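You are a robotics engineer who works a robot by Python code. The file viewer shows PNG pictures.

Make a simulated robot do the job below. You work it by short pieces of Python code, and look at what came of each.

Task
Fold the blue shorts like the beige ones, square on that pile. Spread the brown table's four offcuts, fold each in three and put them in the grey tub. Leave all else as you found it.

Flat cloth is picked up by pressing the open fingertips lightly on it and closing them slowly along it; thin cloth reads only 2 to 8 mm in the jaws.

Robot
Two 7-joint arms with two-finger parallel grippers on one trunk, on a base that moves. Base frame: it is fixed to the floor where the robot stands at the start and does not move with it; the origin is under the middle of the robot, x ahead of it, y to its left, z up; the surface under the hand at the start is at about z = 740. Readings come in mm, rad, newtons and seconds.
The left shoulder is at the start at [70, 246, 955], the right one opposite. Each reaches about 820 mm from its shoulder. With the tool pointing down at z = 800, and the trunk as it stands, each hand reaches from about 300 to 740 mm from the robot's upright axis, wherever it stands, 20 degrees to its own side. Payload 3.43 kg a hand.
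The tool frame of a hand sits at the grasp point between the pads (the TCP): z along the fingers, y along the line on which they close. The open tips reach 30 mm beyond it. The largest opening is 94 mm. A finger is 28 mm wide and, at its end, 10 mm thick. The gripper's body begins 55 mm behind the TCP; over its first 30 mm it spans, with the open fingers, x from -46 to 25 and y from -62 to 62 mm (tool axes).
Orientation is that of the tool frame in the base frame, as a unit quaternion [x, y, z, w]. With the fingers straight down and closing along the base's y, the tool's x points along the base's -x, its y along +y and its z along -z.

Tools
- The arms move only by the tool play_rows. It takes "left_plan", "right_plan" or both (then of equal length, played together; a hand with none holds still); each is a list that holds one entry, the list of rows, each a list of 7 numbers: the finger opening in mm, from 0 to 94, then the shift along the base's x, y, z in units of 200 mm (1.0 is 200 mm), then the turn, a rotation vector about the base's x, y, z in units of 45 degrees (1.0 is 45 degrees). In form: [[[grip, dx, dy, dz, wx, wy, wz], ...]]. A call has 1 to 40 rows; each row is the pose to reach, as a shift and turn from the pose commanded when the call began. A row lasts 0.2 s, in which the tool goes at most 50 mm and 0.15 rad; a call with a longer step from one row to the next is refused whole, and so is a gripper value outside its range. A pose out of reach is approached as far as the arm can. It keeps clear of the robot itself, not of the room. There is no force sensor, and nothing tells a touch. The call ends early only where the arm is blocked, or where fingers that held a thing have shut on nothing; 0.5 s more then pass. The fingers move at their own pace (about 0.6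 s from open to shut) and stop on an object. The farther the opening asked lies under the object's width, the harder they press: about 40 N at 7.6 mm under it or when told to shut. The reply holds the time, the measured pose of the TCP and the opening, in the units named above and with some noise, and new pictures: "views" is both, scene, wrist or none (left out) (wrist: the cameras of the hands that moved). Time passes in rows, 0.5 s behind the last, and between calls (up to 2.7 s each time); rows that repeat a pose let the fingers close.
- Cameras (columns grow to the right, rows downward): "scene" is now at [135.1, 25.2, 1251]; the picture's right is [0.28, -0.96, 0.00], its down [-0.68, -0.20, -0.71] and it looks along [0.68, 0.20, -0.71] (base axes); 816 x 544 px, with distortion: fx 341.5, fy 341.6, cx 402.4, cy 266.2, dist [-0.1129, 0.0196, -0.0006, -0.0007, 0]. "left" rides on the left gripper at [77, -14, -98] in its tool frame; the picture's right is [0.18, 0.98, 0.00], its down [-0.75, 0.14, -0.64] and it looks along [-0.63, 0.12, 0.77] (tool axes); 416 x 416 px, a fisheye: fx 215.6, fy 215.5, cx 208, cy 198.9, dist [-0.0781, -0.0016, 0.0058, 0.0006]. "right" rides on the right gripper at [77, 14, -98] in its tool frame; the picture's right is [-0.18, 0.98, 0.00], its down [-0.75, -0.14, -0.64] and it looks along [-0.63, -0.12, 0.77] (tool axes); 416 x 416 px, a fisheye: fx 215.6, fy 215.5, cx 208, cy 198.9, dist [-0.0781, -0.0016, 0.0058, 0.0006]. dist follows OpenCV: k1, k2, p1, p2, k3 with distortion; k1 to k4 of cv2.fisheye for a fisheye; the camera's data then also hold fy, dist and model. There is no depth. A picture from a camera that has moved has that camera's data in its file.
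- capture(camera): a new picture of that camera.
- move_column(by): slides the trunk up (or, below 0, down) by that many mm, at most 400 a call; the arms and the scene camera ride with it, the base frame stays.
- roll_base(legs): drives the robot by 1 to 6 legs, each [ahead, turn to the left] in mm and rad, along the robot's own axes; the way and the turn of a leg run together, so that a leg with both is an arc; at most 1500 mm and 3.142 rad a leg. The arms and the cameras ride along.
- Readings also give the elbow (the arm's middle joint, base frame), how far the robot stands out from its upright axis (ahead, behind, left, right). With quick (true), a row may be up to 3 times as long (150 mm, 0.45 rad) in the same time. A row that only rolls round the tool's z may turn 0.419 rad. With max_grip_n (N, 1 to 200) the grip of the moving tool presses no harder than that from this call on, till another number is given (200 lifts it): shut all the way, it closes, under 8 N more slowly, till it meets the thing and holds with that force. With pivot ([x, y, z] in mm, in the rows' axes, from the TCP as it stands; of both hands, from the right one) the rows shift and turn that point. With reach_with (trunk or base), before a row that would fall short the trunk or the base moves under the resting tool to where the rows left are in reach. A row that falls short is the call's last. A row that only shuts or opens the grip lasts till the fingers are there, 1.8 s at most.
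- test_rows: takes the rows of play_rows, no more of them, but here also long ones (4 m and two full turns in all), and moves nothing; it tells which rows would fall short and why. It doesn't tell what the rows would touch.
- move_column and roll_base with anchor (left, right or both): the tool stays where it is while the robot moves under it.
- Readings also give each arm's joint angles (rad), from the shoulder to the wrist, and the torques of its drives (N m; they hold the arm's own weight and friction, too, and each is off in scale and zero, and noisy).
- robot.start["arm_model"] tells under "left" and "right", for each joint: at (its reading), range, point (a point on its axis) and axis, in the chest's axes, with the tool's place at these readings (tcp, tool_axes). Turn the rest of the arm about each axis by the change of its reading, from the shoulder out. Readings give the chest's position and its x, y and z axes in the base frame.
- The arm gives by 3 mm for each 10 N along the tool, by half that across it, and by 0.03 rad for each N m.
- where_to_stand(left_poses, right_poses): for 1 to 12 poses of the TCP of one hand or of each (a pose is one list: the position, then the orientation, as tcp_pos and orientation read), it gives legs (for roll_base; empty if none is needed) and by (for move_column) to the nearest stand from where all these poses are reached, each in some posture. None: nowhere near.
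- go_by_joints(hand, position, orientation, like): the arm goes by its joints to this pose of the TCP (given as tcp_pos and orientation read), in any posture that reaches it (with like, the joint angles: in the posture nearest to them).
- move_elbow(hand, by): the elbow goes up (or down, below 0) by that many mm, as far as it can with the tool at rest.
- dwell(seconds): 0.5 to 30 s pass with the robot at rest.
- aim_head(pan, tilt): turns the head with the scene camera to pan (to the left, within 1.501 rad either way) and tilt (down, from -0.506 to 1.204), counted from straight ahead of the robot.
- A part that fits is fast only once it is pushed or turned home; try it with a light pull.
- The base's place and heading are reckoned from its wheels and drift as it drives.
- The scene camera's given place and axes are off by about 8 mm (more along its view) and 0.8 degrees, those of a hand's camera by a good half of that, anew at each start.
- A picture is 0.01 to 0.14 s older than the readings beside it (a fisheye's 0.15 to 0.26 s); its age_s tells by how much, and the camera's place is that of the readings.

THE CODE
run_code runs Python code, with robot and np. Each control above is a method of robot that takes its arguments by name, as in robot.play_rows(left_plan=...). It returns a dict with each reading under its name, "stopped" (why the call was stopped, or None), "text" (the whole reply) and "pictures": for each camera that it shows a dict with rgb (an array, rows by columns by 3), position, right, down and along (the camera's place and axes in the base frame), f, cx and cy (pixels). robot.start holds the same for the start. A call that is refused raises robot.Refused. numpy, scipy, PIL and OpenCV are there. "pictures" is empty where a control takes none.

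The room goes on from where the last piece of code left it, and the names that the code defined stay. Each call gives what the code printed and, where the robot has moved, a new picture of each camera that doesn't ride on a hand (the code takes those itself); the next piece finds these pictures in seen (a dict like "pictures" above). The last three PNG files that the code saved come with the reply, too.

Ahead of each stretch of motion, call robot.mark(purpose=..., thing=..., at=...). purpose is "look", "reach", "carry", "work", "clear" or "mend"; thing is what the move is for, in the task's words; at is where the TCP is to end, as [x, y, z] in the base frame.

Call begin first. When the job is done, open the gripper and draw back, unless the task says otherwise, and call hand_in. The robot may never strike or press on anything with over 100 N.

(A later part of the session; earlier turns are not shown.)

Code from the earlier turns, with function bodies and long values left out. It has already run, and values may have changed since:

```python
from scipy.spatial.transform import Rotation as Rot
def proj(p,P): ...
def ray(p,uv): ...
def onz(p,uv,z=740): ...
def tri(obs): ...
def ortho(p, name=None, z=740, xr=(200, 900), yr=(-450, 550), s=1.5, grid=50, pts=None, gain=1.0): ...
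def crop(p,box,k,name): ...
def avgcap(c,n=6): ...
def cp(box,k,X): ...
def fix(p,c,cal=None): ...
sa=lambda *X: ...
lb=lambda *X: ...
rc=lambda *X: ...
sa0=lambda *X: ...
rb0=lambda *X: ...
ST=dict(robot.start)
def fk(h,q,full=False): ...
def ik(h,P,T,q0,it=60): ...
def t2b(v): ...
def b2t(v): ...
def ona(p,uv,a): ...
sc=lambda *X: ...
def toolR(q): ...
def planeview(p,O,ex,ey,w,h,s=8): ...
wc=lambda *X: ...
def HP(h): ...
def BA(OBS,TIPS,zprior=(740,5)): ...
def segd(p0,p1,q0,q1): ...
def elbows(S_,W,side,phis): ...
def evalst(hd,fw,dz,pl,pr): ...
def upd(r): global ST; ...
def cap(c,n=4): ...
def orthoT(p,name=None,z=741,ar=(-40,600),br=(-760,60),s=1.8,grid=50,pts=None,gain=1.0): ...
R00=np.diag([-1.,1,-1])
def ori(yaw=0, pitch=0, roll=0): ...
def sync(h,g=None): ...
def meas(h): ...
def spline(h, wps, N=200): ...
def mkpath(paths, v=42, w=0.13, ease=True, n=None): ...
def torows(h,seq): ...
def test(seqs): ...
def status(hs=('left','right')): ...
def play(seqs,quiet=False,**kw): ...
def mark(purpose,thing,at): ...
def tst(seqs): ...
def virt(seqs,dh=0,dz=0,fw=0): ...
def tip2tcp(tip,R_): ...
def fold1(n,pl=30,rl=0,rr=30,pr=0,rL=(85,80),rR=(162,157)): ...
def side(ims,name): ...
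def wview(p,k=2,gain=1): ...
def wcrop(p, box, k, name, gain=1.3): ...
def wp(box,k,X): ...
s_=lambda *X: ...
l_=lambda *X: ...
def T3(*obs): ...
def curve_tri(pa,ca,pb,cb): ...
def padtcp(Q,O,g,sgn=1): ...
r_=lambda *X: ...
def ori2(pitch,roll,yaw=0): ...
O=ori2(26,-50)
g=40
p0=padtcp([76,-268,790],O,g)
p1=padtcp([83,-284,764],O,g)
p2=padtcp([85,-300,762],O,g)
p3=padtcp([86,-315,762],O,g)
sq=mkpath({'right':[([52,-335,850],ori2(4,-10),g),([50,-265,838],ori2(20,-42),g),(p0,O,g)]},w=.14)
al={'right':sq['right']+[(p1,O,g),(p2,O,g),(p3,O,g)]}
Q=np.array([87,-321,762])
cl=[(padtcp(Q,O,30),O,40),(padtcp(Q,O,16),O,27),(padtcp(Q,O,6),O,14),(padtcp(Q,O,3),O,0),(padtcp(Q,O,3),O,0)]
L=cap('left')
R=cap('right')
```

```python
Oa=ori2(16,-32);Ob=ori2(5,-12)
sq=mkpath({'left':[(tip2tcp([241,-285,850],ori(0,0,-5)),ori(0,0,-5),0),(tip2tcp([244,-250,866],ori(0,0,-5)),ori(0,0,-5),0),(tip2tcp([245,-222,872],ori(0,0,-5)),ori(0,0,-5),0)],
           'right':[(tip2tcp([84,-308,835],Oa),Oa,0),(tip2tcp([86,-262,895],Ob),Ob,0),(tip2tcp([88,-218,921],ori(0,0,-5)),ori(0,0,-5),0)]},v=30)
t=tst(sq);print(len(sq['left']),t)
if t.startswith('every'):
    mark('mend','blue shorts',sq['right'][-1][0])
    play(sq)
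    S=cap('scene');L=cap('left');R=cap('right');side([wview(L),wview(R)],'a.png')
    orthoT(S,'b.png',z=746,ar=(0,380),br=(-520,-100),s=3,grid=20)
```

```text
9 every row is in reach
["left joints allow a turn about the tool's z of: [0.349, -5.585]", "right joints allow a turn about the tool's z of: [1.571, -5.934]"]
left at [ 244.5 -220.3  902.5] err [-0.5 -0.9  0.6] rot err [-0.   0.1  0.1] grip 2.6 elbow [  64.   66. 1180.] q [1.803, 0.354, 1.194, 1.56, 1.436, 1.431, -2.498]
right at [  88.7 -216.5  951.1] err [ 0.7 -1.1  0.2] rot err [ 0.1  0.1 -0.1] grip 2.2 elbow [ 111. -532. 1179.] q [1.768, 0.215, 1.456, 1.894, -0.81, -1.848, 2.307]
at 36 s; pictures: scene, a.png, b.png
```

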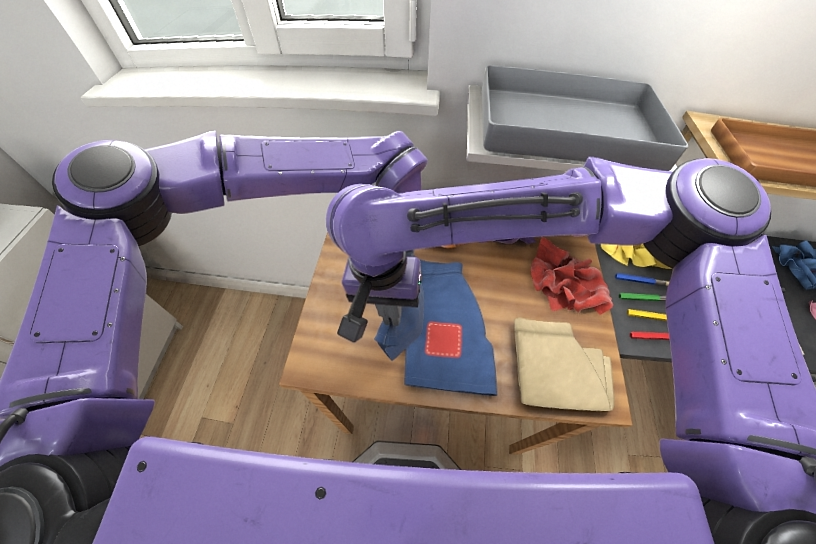

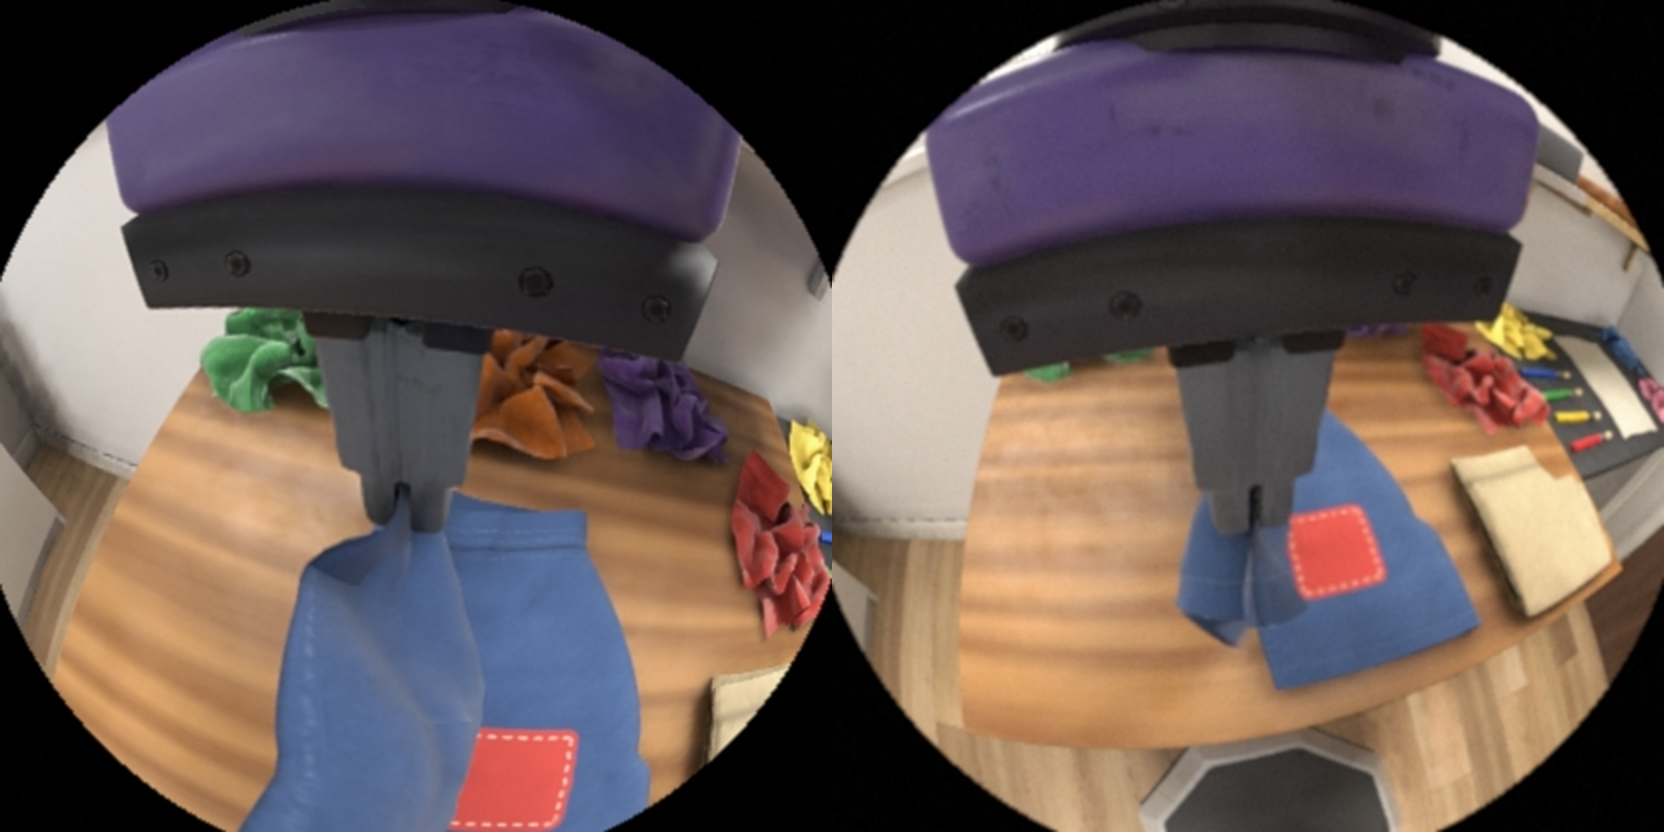

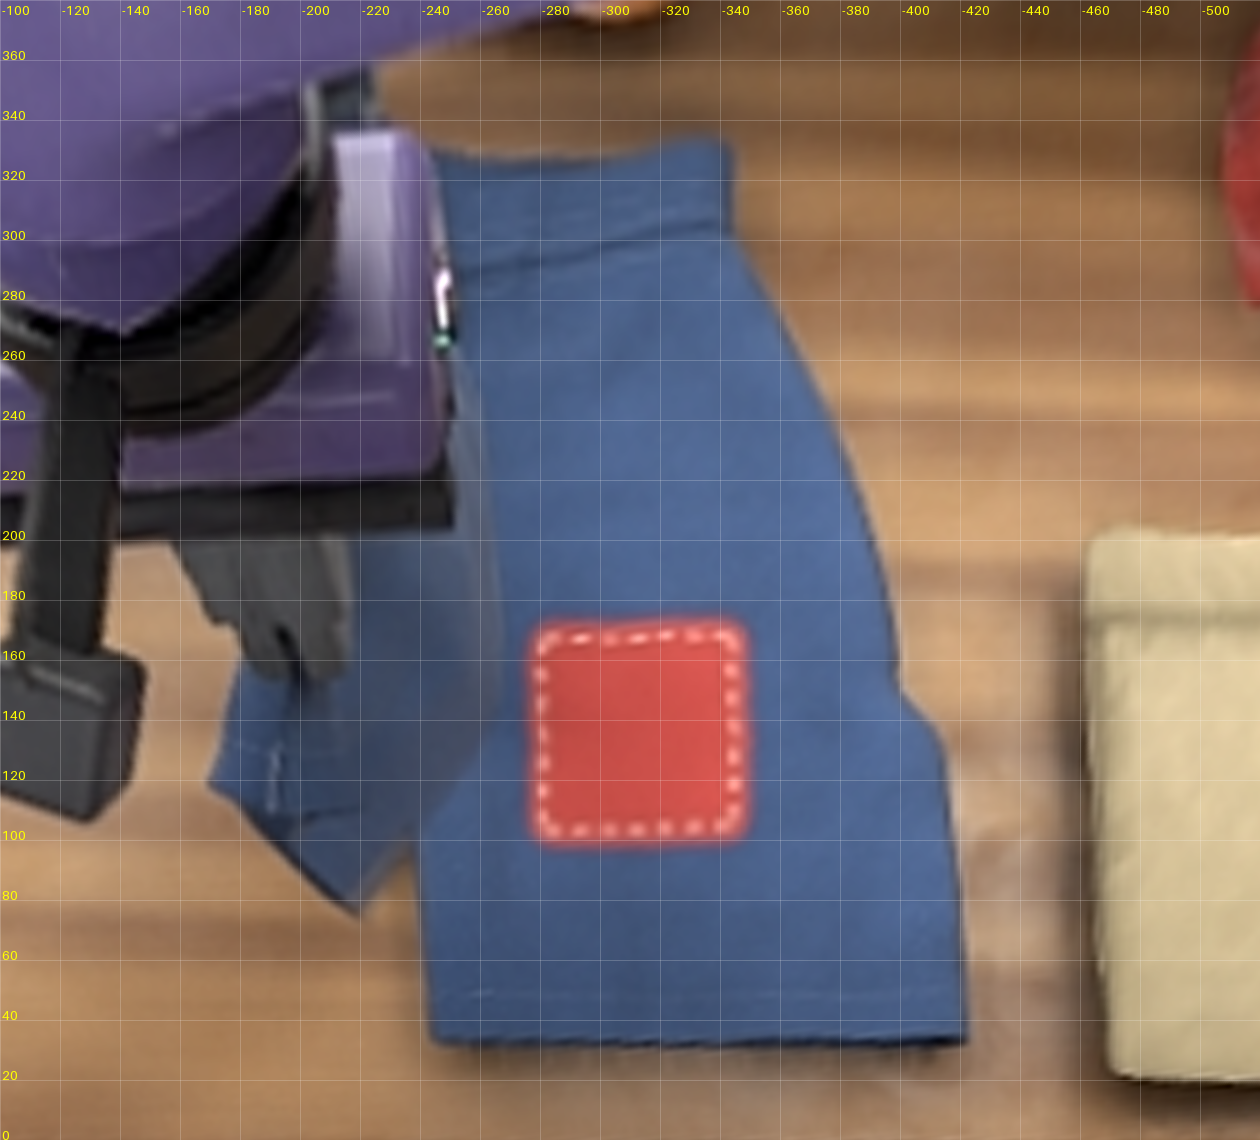

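```python
S=cap('scene',8);L=cap('left',8);R=cap('right',8)
crop(S,(355,280,455,400),10,'a.png')
wcrop(L,(90,210,340,416),5,'b.png',1.4);wcrop(R,(150,210,280,350),9,'c.png',1.4)
```

```text
at 36 s; pictures: a.png, b.png, c.png
```

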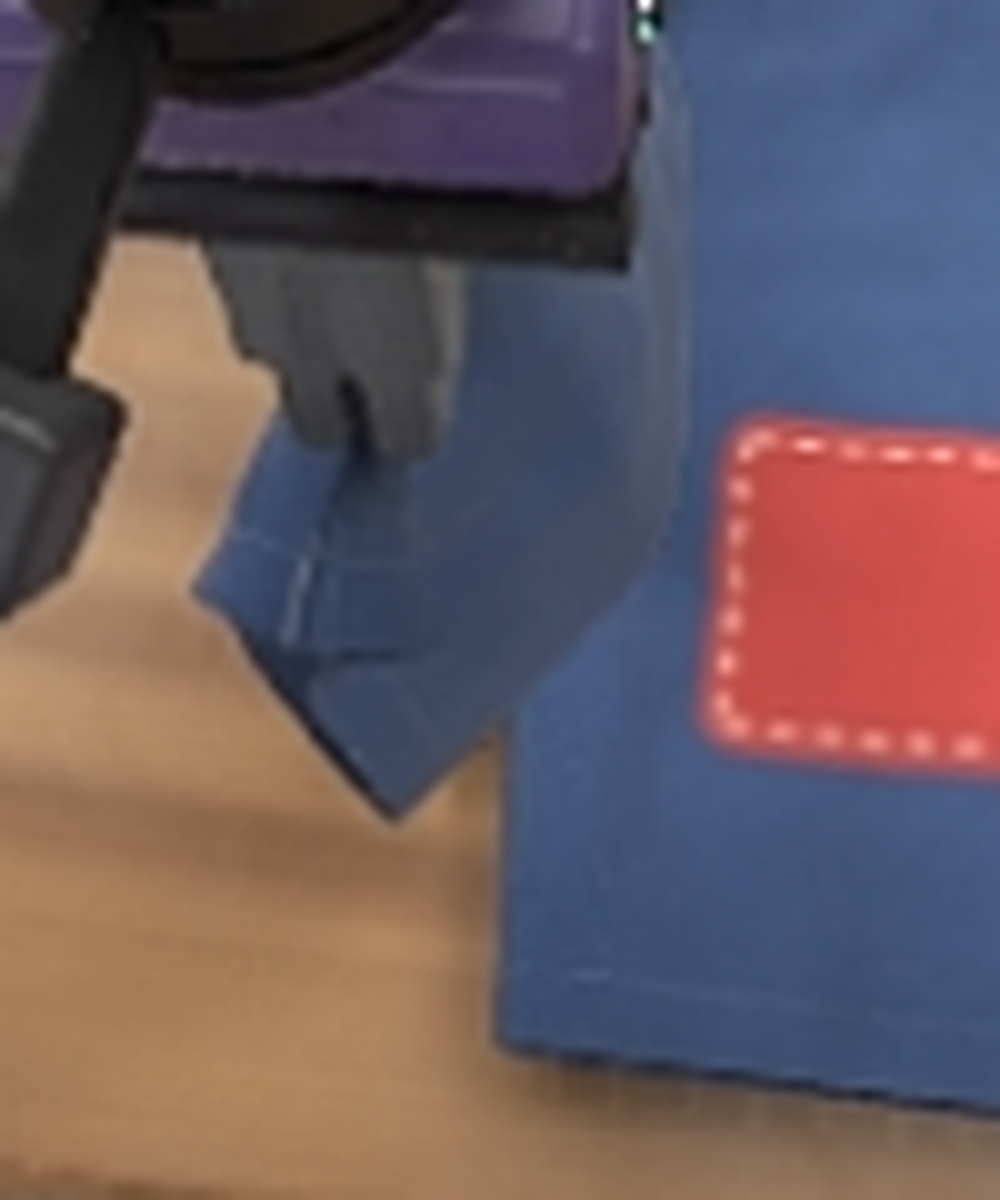

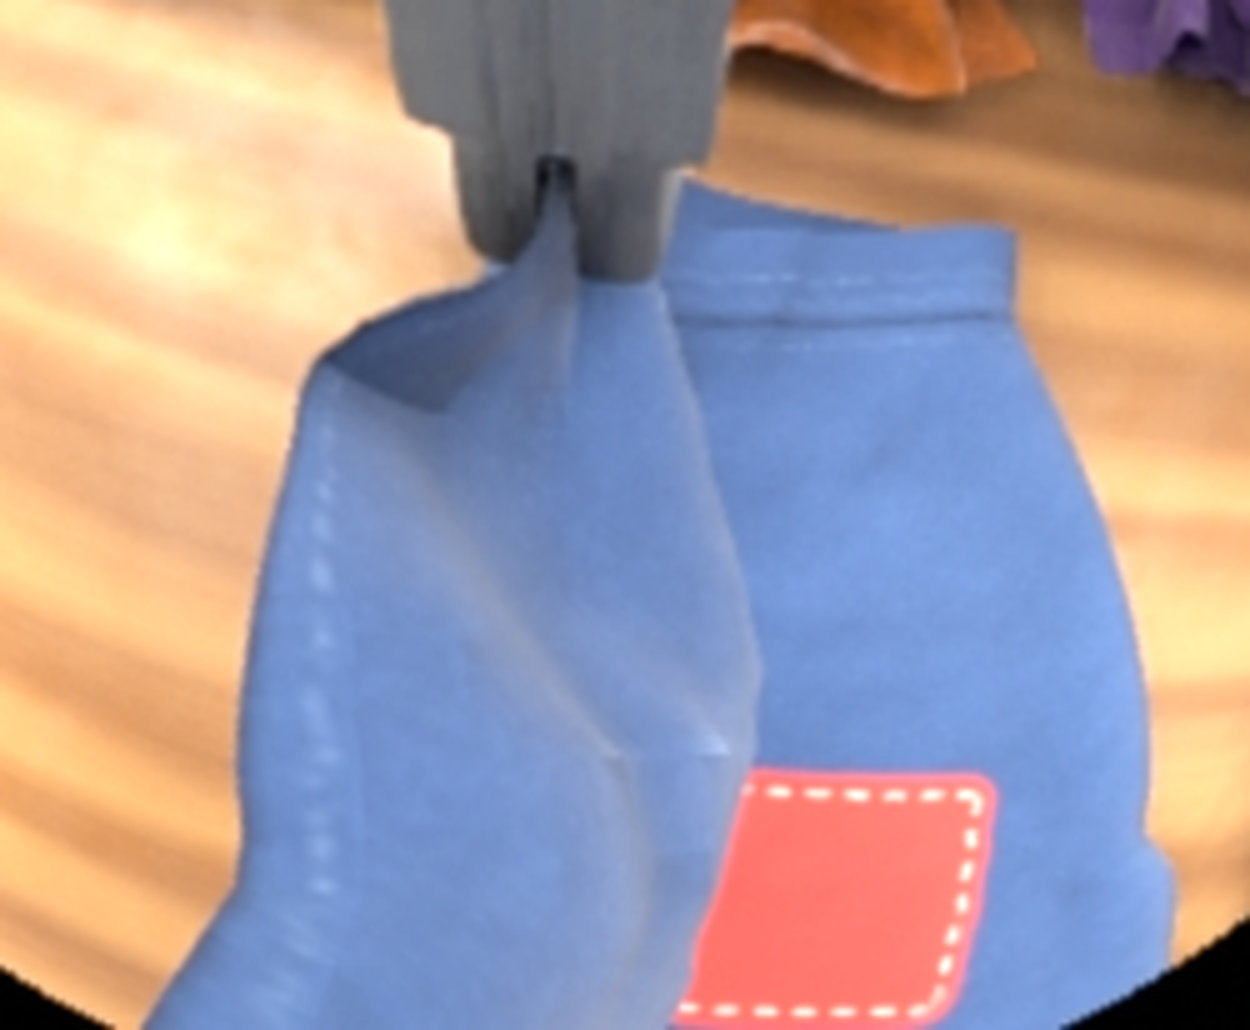

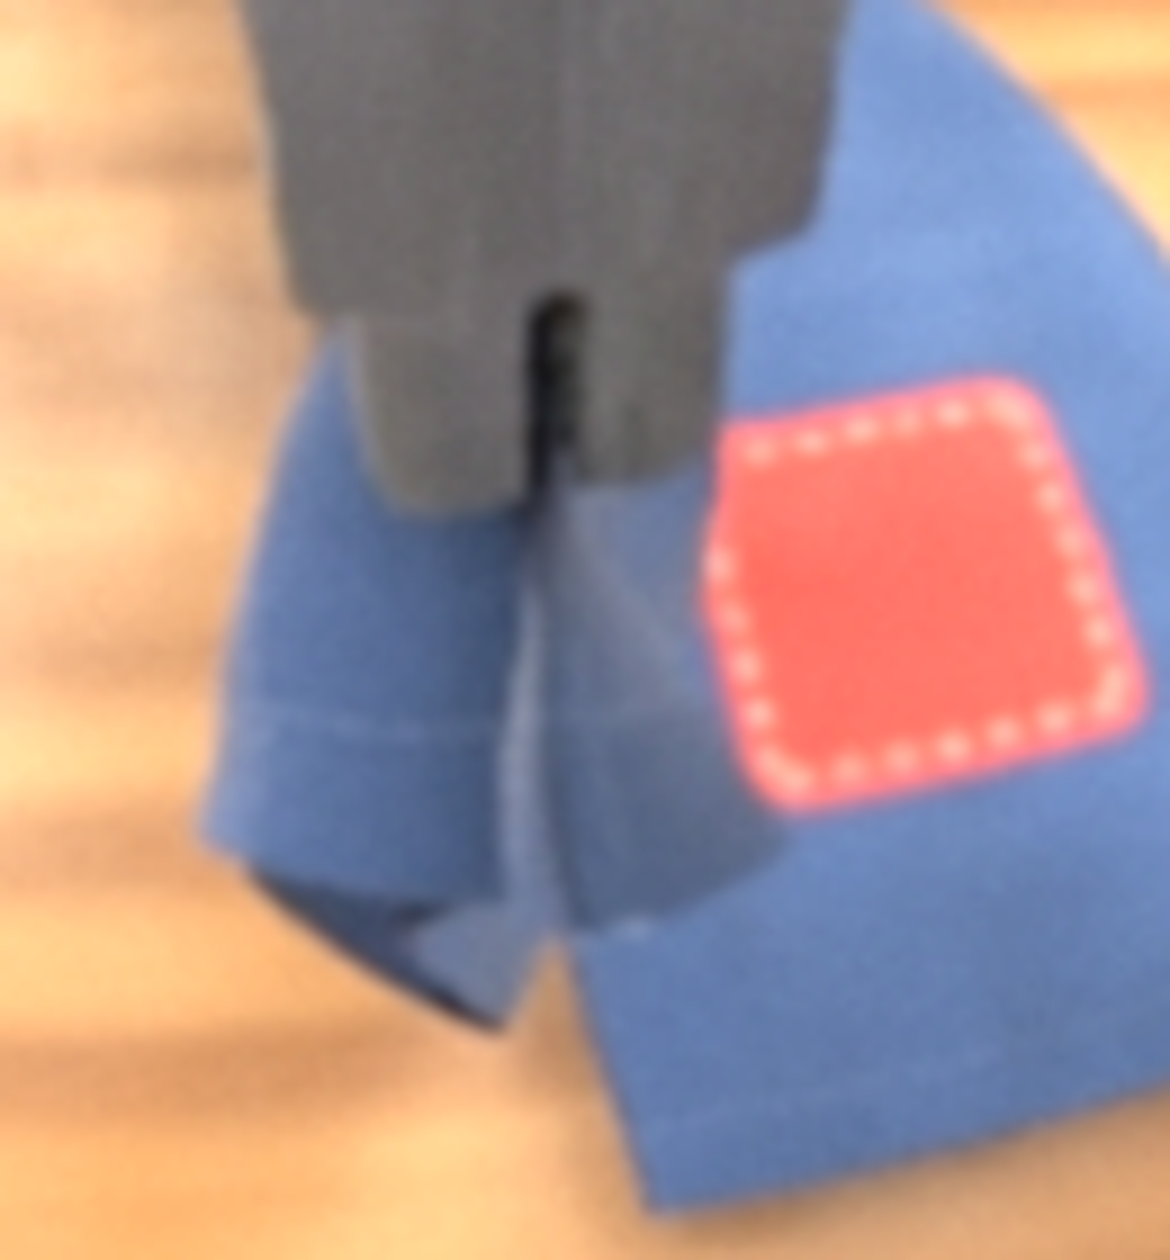

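```python
s_=lambda *X:cp((355,280),10,X); l_=lambda *X:wp((90,210),5,X); r_=lambda *X:wp((150,210),9,X)
print('inseam corner',T3((S,s_(397,822)),(R,r_(505,1035))))
print('hem bulge',T3((S,s_(192,592)),(R,r_(205,838))))
print('outer corner',T3((S,s_(288,655)),(R,r_(530,905))))
print('hem right',T3((S,s_(412,652)),(R,r_(790,840))))
print(meas('right')[0]+meas('right')[1][:,2]*30)
for z in (860,880,900): print(z,[b2t(onz(L,u,z)[0]).round() for u in (l_(320,360),l_(240,880),l_(150,1020))])
```

```text
inseam corner (array([  58.6, -222.8,  797.2]), [0.6, 0.6])
hem bulge (array([  64.8, -190. ,  883.7]), [0.4, 0.4])
outer corner (array([  45.4, -211.6,  915.8]), [1.8, 1.8])
hem right (array([  46.6, -230.3,  919.1]), [1.2, 1.2])
[  88.65893762 -219.09095755  921.21118467]
860 [array([ 217., -193.,  860.]), array([ 142., -201.,  860.]), array([ 113., -194.,  860.])]
880 [array([ 211., -198.,  880.]), array([ 146., -205.,  880.]), array([ 122., -199.,  880.])]
900 [array([ 204., -203.,  900.]), array([ 151., -209.,  900.]), array([ 131., -204.,  900.])]
at 36 s; pictures: none, as the robot has not moved
```

```python
O=ori(0,0,0)
sq=mkpath({'left':[(tip2tcp([260,-215,880],O),O,0)],'right':[(tip2tcp([76,-212,936],O),O,0)]},v=12)
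mark('mend','blue shorts',sq['right'][-1][0])
play(sq)
S=cap('scene');L=cap('left');R=cap('right');side([wview(L),wview(R)],'a.png')
orthoT(S,'b.png',z=746,ar=(0,380),br=(-520,-100),s=3,grid=20)
```

```text
["left joints allow a turn about the tool's z of: [0.349, -6.283]", "right joints allow a turn about the tool's z of: [1.745, -5.934]"]
left at [ 258.3 -215.8  910.9] err [-1.7 -0.8  0.9] rot err [0.2 0.6 0. ] grip 2.6 elbow [  68.   44. 1190.] q [1.84, 0.276, 1.157, 1.463, 1.438, 1.525, -2.566]
right at [  77.7 -212.3  965.6] err [ 1.7 -0.3 -0.4] rot err [ 0.2 -0.2 -0.2] grip 2.2 elbow [ 109. -546. 1181.] q [1.772, 0.262, 1.501, 1.967, -0.848, -1.782, 2.311]
at 39 s; pictures: scene, a.png, b.png
```

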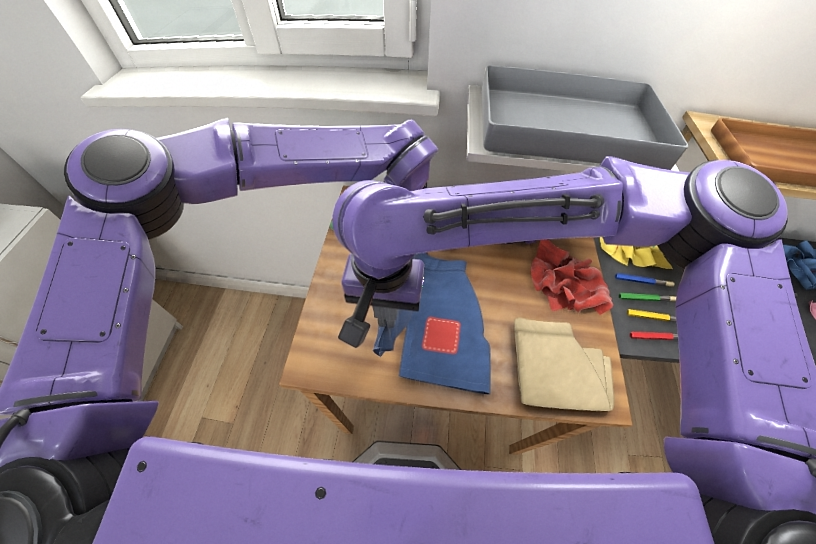

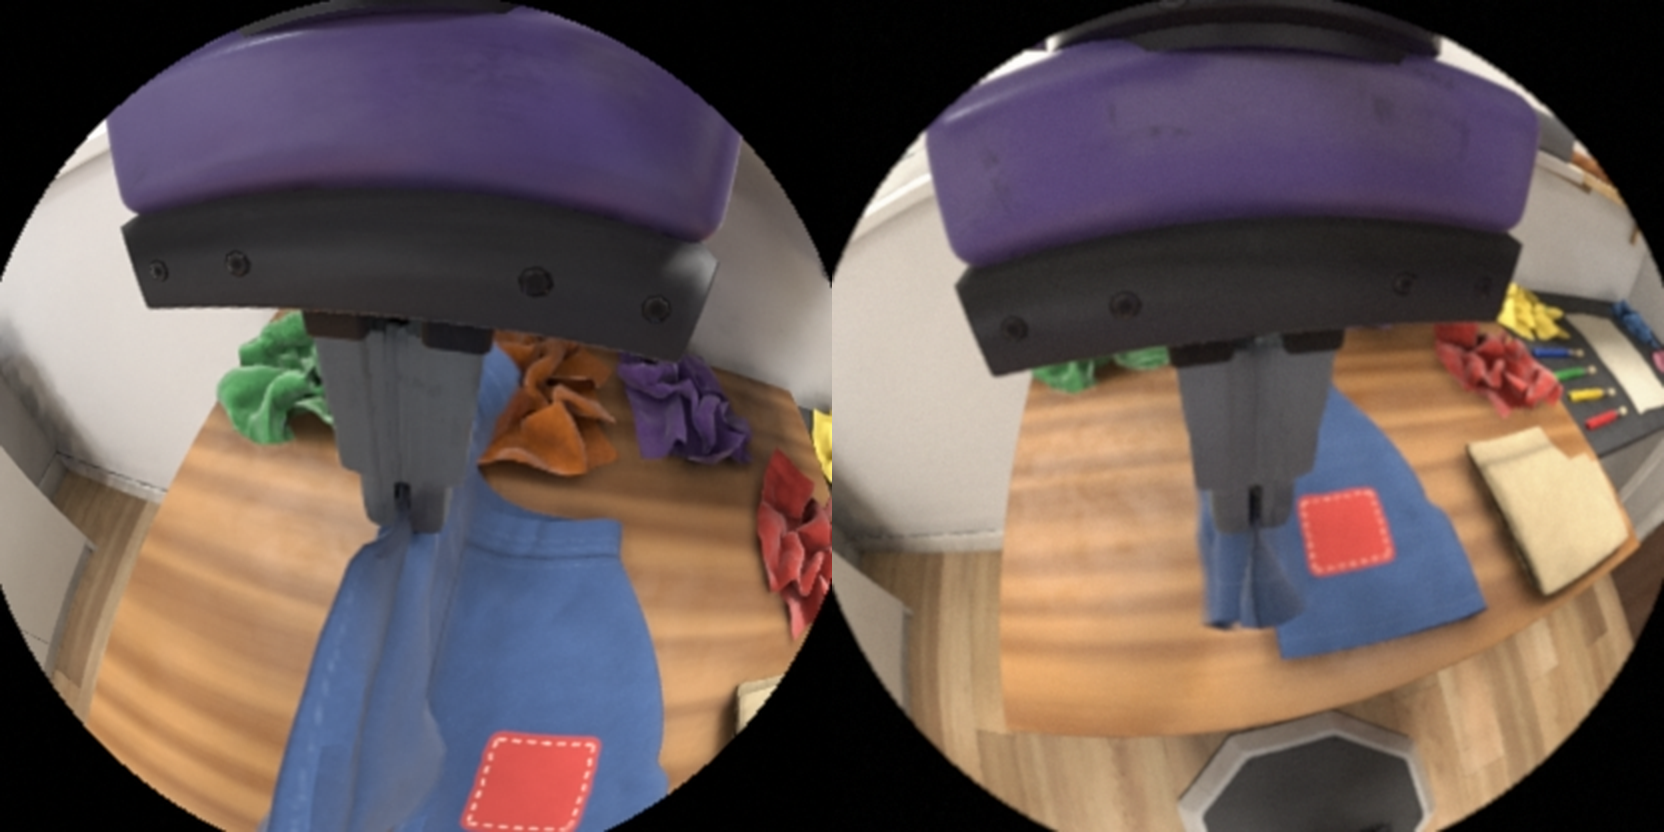

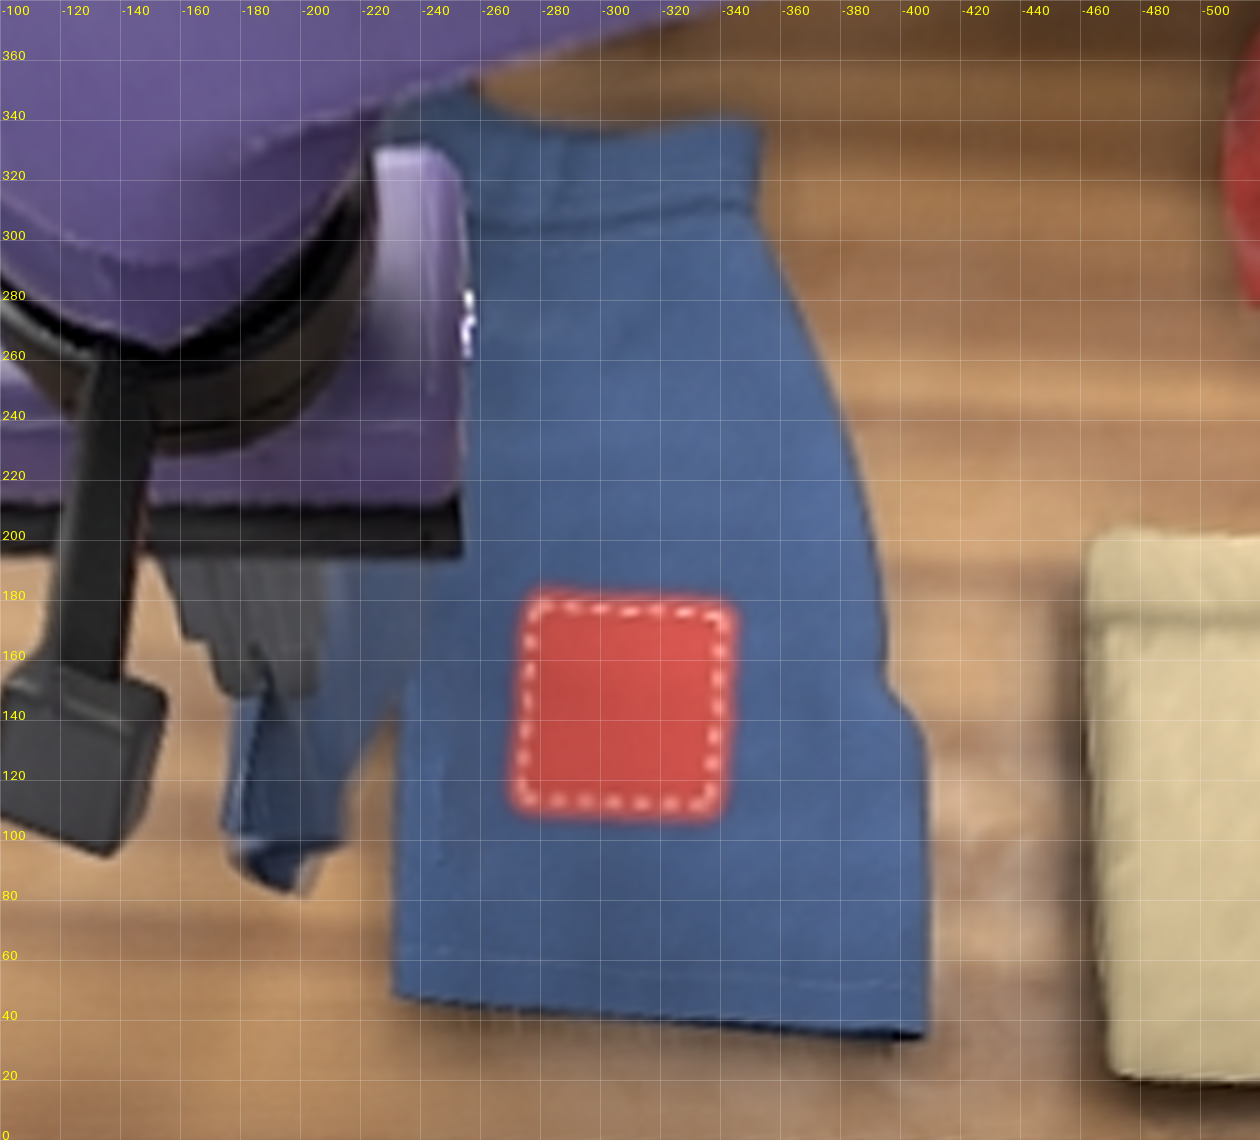

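```python
def laydown(pl,rl,pr,rr):
    Lw=[([261,-240,862],.25),([262,-280,830],.6),([263,-320,792],.9),([263,-344,764],1)]
    Rw=[([81,-235,905],.25),([83,-290,860],.6),([84,-350,803],.9),([84,-389,762],1)]
    f=lambda W,p,r:[(tip2tcp(t,ori2(p*u,r*u)),ori2(p*u,r*u),0) for t,u in W]
    return mkpath({'left':f(Lw,pl,rl),'right':f(Rw,pr,rr)},v=26)
for a in [(20,30,-10,42),(25,35,-10,42),(15,25,-5,42),(25,40,0,42),(10,30,-10,42)]:
    sq=laydown(*a);print(a,len(sq['left']),tst(sq))
```

```text
(20, 30, -10, 42) 12 left hand would fall short: row 10, 11, 12 (row 10: the arm would meet the robot's body; short by 6.0 mm and 0.017 rad; no clear posture reaches the last pose from here; with reach_with the robot looks for a place from which the rows are in reach)
(25, 35, -10, 42) 12 left hand would fall short: row 10, 11, 12 (row 10: the arm would meet the robot's body; short by 18.0 mm and 0.035 rad; no clear posture reaches the last pose from here; with reach_with the robot looks for a place from which the rows are in reach)
(15, 25, -5, 42) 12 left hand would fall short: row 11, 12 (row 11: the arm would meet the robot's body; short by 11.0 mm and 0.017 rad; no clear posture reaches the last pose from here; with reach_with the robot looks for a place from which the rows are in reach)
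(25, 40, 0, 42) 12 left hand would fall short: row 9, 10, 11, 12 (row 9: the arm would meet the robot's body; short by 15.0 mm and 0.052 rad; no clear posture reaches the last pose from here; with reach_with the robot looks for a place from which the rows are in reach)
(10, 30, -10, 42) 12 left hand would fall short: row 9, 10, 11, 12 (row 9: the arm would meet the robot's body; short by 3.0 mm and 0.0 rad; no clear posture reaches the last pose from here; with reach_with the robot looks for a place from which the rows are in reach)
at 40 s; pictures: scene
```

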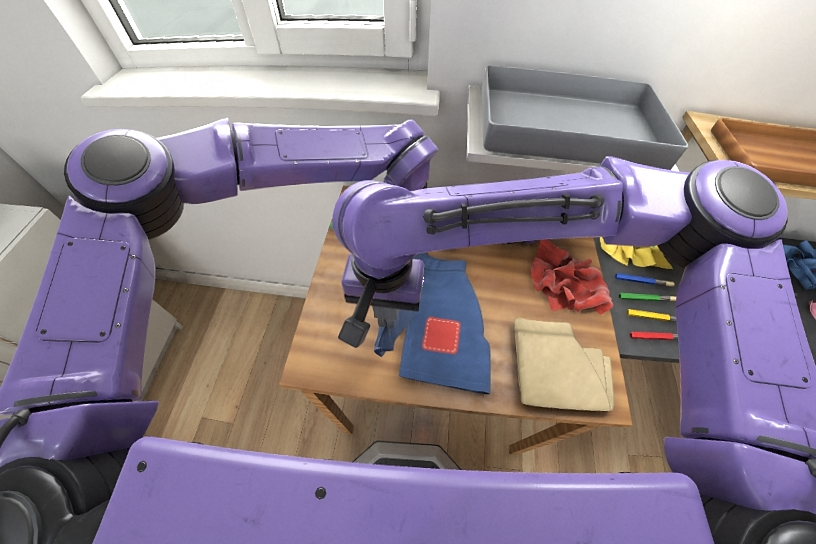

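```python
for a in [(20,30,-10,42),(25,35,-5,42),(25,40,0,42),(15,35,0,42)]:
    sq=laydown(*a);print(a,len(sq['left']),tst(virt(sq,-11)))
```

```text
(20, 30, -10, 42) 12 every row is in reach
(25, 35, -5, 42) 12 every row is in reach
(25, 40, 0, 42) 12 every row is in reach
(15, 35, 0, 42) 12 every row is in reach
at 40 s; pictures: scene
```

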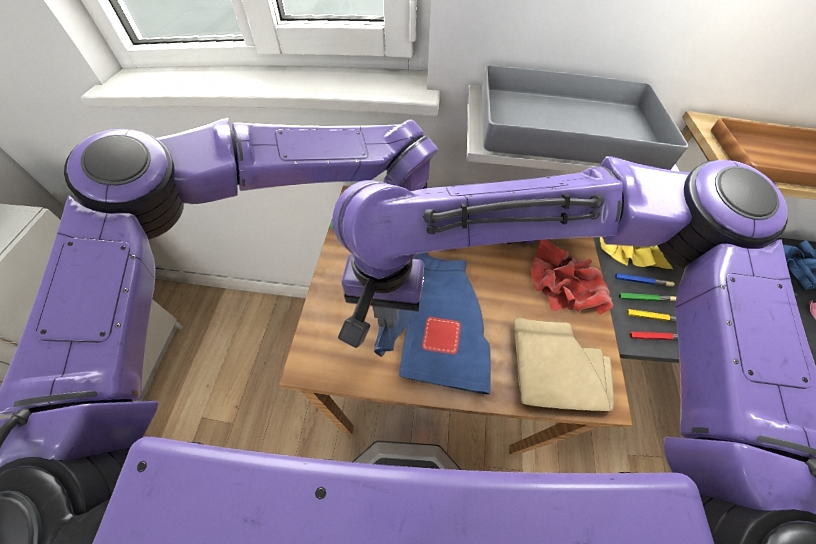

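```python
def TW(t,O,g=0): return (tip2tcp(t,O),O,g)
mark('mend','blue shorts',tip2tcp([84,-350,803],ori2(0,38)))
play(mkpath({'left':[TW([259,-238,864],ori2(4,9))],'right':[TW([83,-235,907],ori2(0,10))]},v=22),quiet=True)
r=upd(robot.roll_base(legs=[[0,np.radians(-11)]],anchor='both'))
print(ST['robot x, y, heading'],ST['chest position']); status()
sync('left');sync('right')
sq=mkpath({'left':[TW([261,-280,830],ori2(10,23)),TW([262,-320,792],ori2(16,34))],'right':[TW([84,-290,860],ori2(0,26)),TW([84,-350,803],ori2(0,38))]},v=26)
t=tst(sq);print(t)
if t.startswith('every'): play(sq)
S=cap('scene');L=cap('left');R=cap('right');side([wview(L),wview(R)],'a.png')
orthoT(S,'b.png',z=746,ar=(0,380),br=(-520,-100),s=3,grid=20)
```

```text
["left joints allow a turn about the tool's z of: [0.524, -6.283]", "right joints allow a turn about the tool's z of: [2.443, -5.76]"]
[68.4, -0.4, 0.001] [71.4, 0.7, 1124.7]
left at [ 256.8 -243.5  893.4] err [-0.1 -0.8 -0.2] rot err [-0.2  0.2 -0.1] grip 2.6 elbow [ 115.   13. 1203.] q [1.909, 0.398, 1.042, 1.651, 1.304, 1.545, -2.316]
right at [  83.9 -240.7  936. ] err [ 0.9 -0.5 -0.5] rot err [ 0.1  0.2 -0.1] grip 2.2 elbow [  56. -609. 1130.] q [1.59, 0.248, 1.552, 1.953, -1.065, -1.644, 2.073]
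every row is in reach
["left joints allow a turn about the tool's z of: [0.698, -6.283]", "right joints allow a turn about the tool's z of: [1.745, -4.189]"]
left at [ 254.6 -337.4  816.4] err [-0.5 -0.6  0.5] rot err [-0. -0. -0.] grip 2.6 elbow [  95. -180. 1141.] q [1.705, -0.295, 0.808, 1.056, 1.182, 1.819, -2.246]
right at [  84.2 -368.7  826.9] err [ 0.2 -0.2  0.3] rot err [-0.3  0.1 -0. ] grip 2.2 elbow [ -87. -769. 1030.] q [1.038, 0.956, 1.648, 2.178, -1.389, -1.03, 1.234]
at 46 s; pictures: scene, a.png, b.png
```

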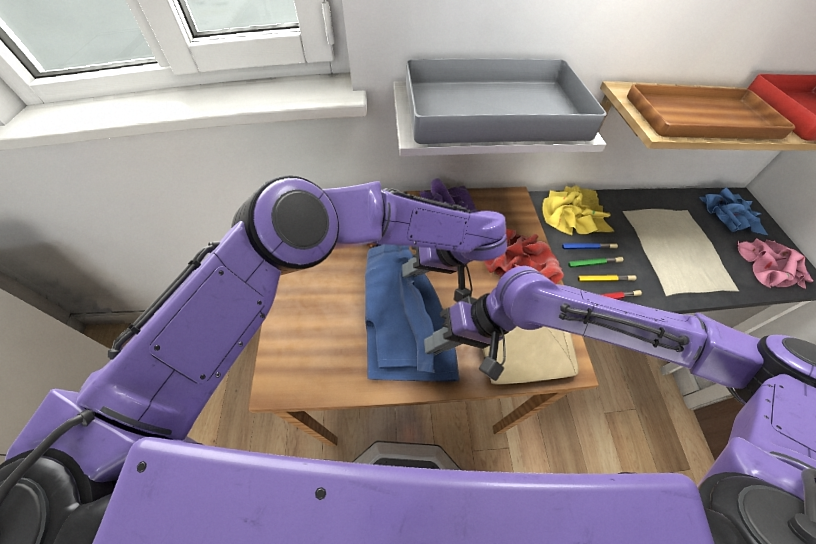

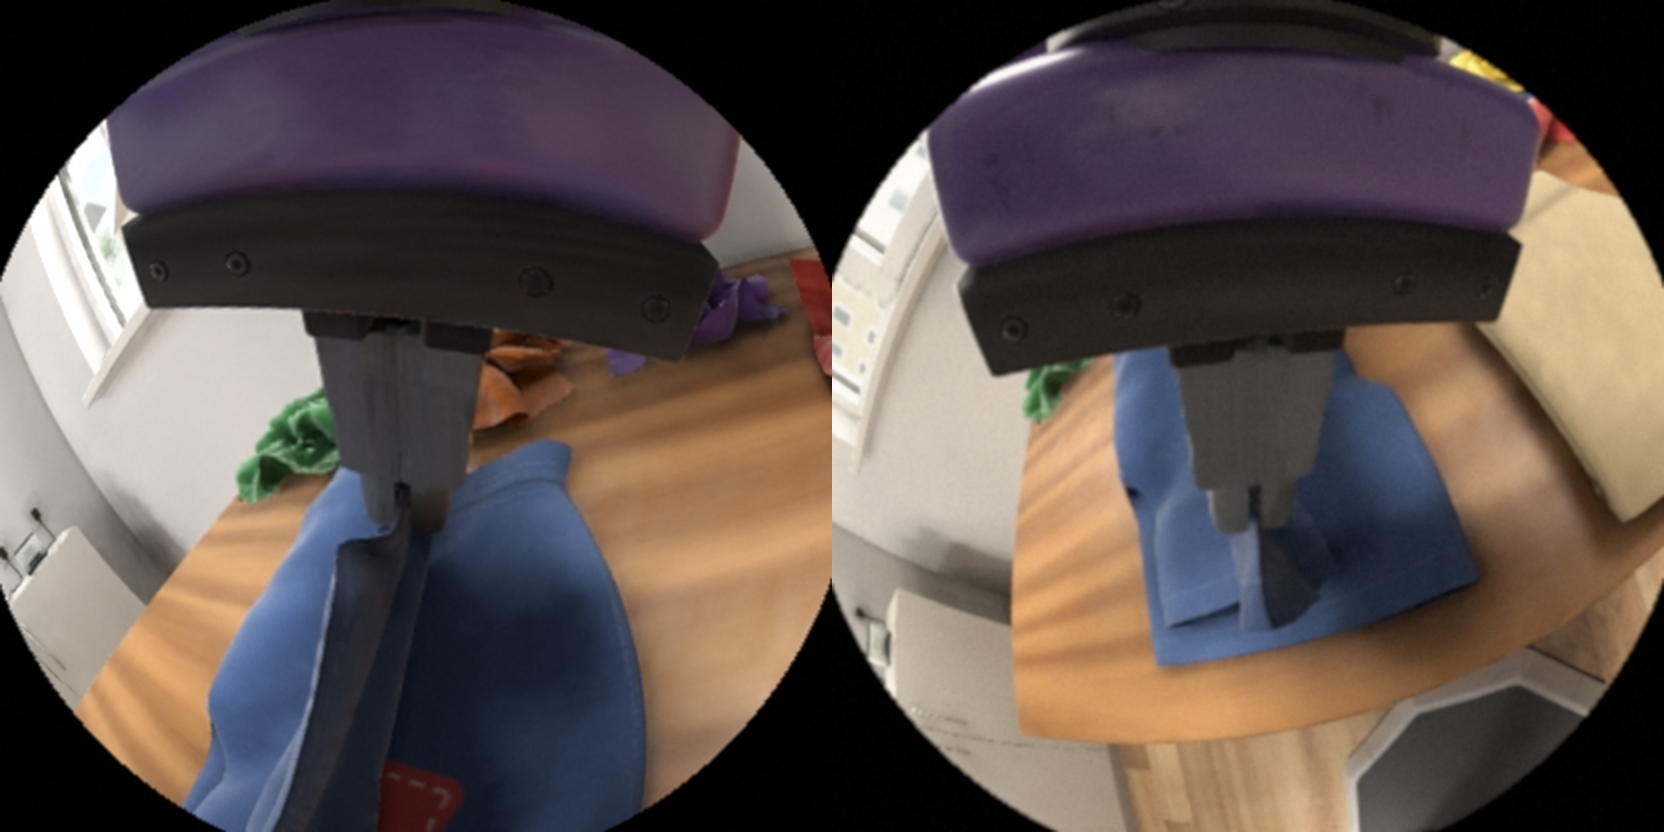

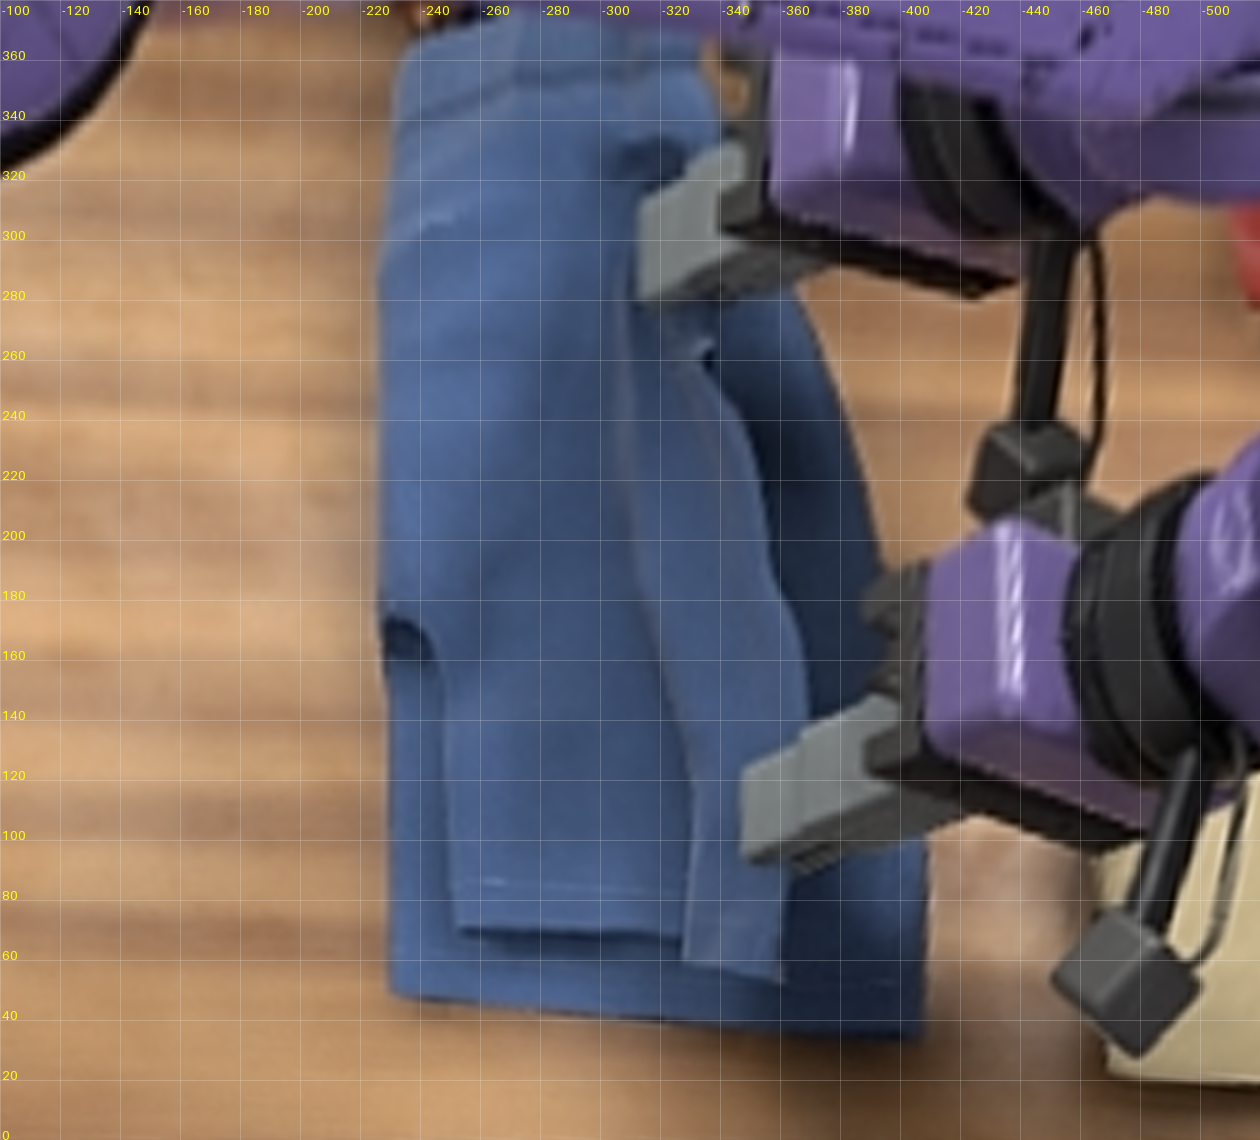

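```python
sq=mkpath({'left':[TW([252,-342,782],ori2(18,38)),TW([249,-356,767],ori2(20,42))],'right':[TW([73,-388,788],ori2(0,42)),TW([69,-406,765],ori2(0,45))]},v=16)
t=tst(sq);print(t)
if t.startswith('every'):
    mark('mend','blue shorts',sq['right'][-1][0]);play(sq)
    S=cap('scene');L=cap('left');R=cap('right');side([wview(L),wview(R)],'a.png')
    orthoT(S,'b.png',z=748,ar=(0,380),br=(-520,-100),s=3,grid=20)
```

```text
left hand would fall short: row 5, 6 (row 5: the arm would meet the robot's body; short by 8.0 mm and 0.035 rad; the last pose is in reach with the trunk moved by -50.0 mm; with reach_with the robot looks for a place from which the rows are in reach)
at 46 s; pictures: scene
```

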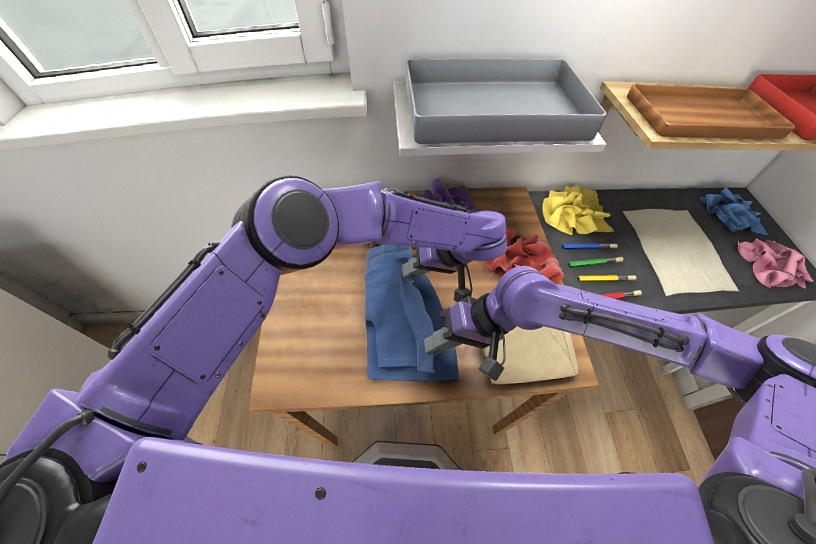

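```python
sq=mkpath({'left':[TW([252,-342,782],ori2(18,34)),TW([249,-356,767],ori2(20,34))],'right':[TW([73,-388,788],ori2(0,42)),TW([69,-406,765],ori2(0,45))]},v=16)
t=tst(sq);print(t)
if t.startswith('every'):
    mark('mend','blue shorts',sq['right'][-1][0]);play(sq)
    S=cap('scene');L=cap('left');R=cap('right');side([wview(L),wview(R)],'a.png')
    orthoT(S,'b.png',z=748,ar=(0,380),br=(-520,-100),s=3,grid=20)
```

```text
every row is in reach
["left joints allow a turn about the tool's z of: [0.698, -5.934]", "right joints allow a turn about the tool's z of: [2.094, -3.84]"]
left at [ 238.7 -373.9  790.6] err [-1.8 -1.1  0.2] rot err [-0.2  0.1  0.1] grip 2.6 elbow [  80. -205. 1101.] q [1.552, -0.391, 0.86, 0.901, 0.995, 1.895, -2.218]
right at [  69.5 -427.7  786.5] err [ 0.5 -0.5  0.3] rot err [-0.1 -0.3 -0.1] grip 2.2 elbow [-146. -794. 1034.] q [0.859, 1.154, 1.684, 2.126, -1.196, -0.853, 0.738]
at 48 s; pictures: scene, a.png, b.png
```

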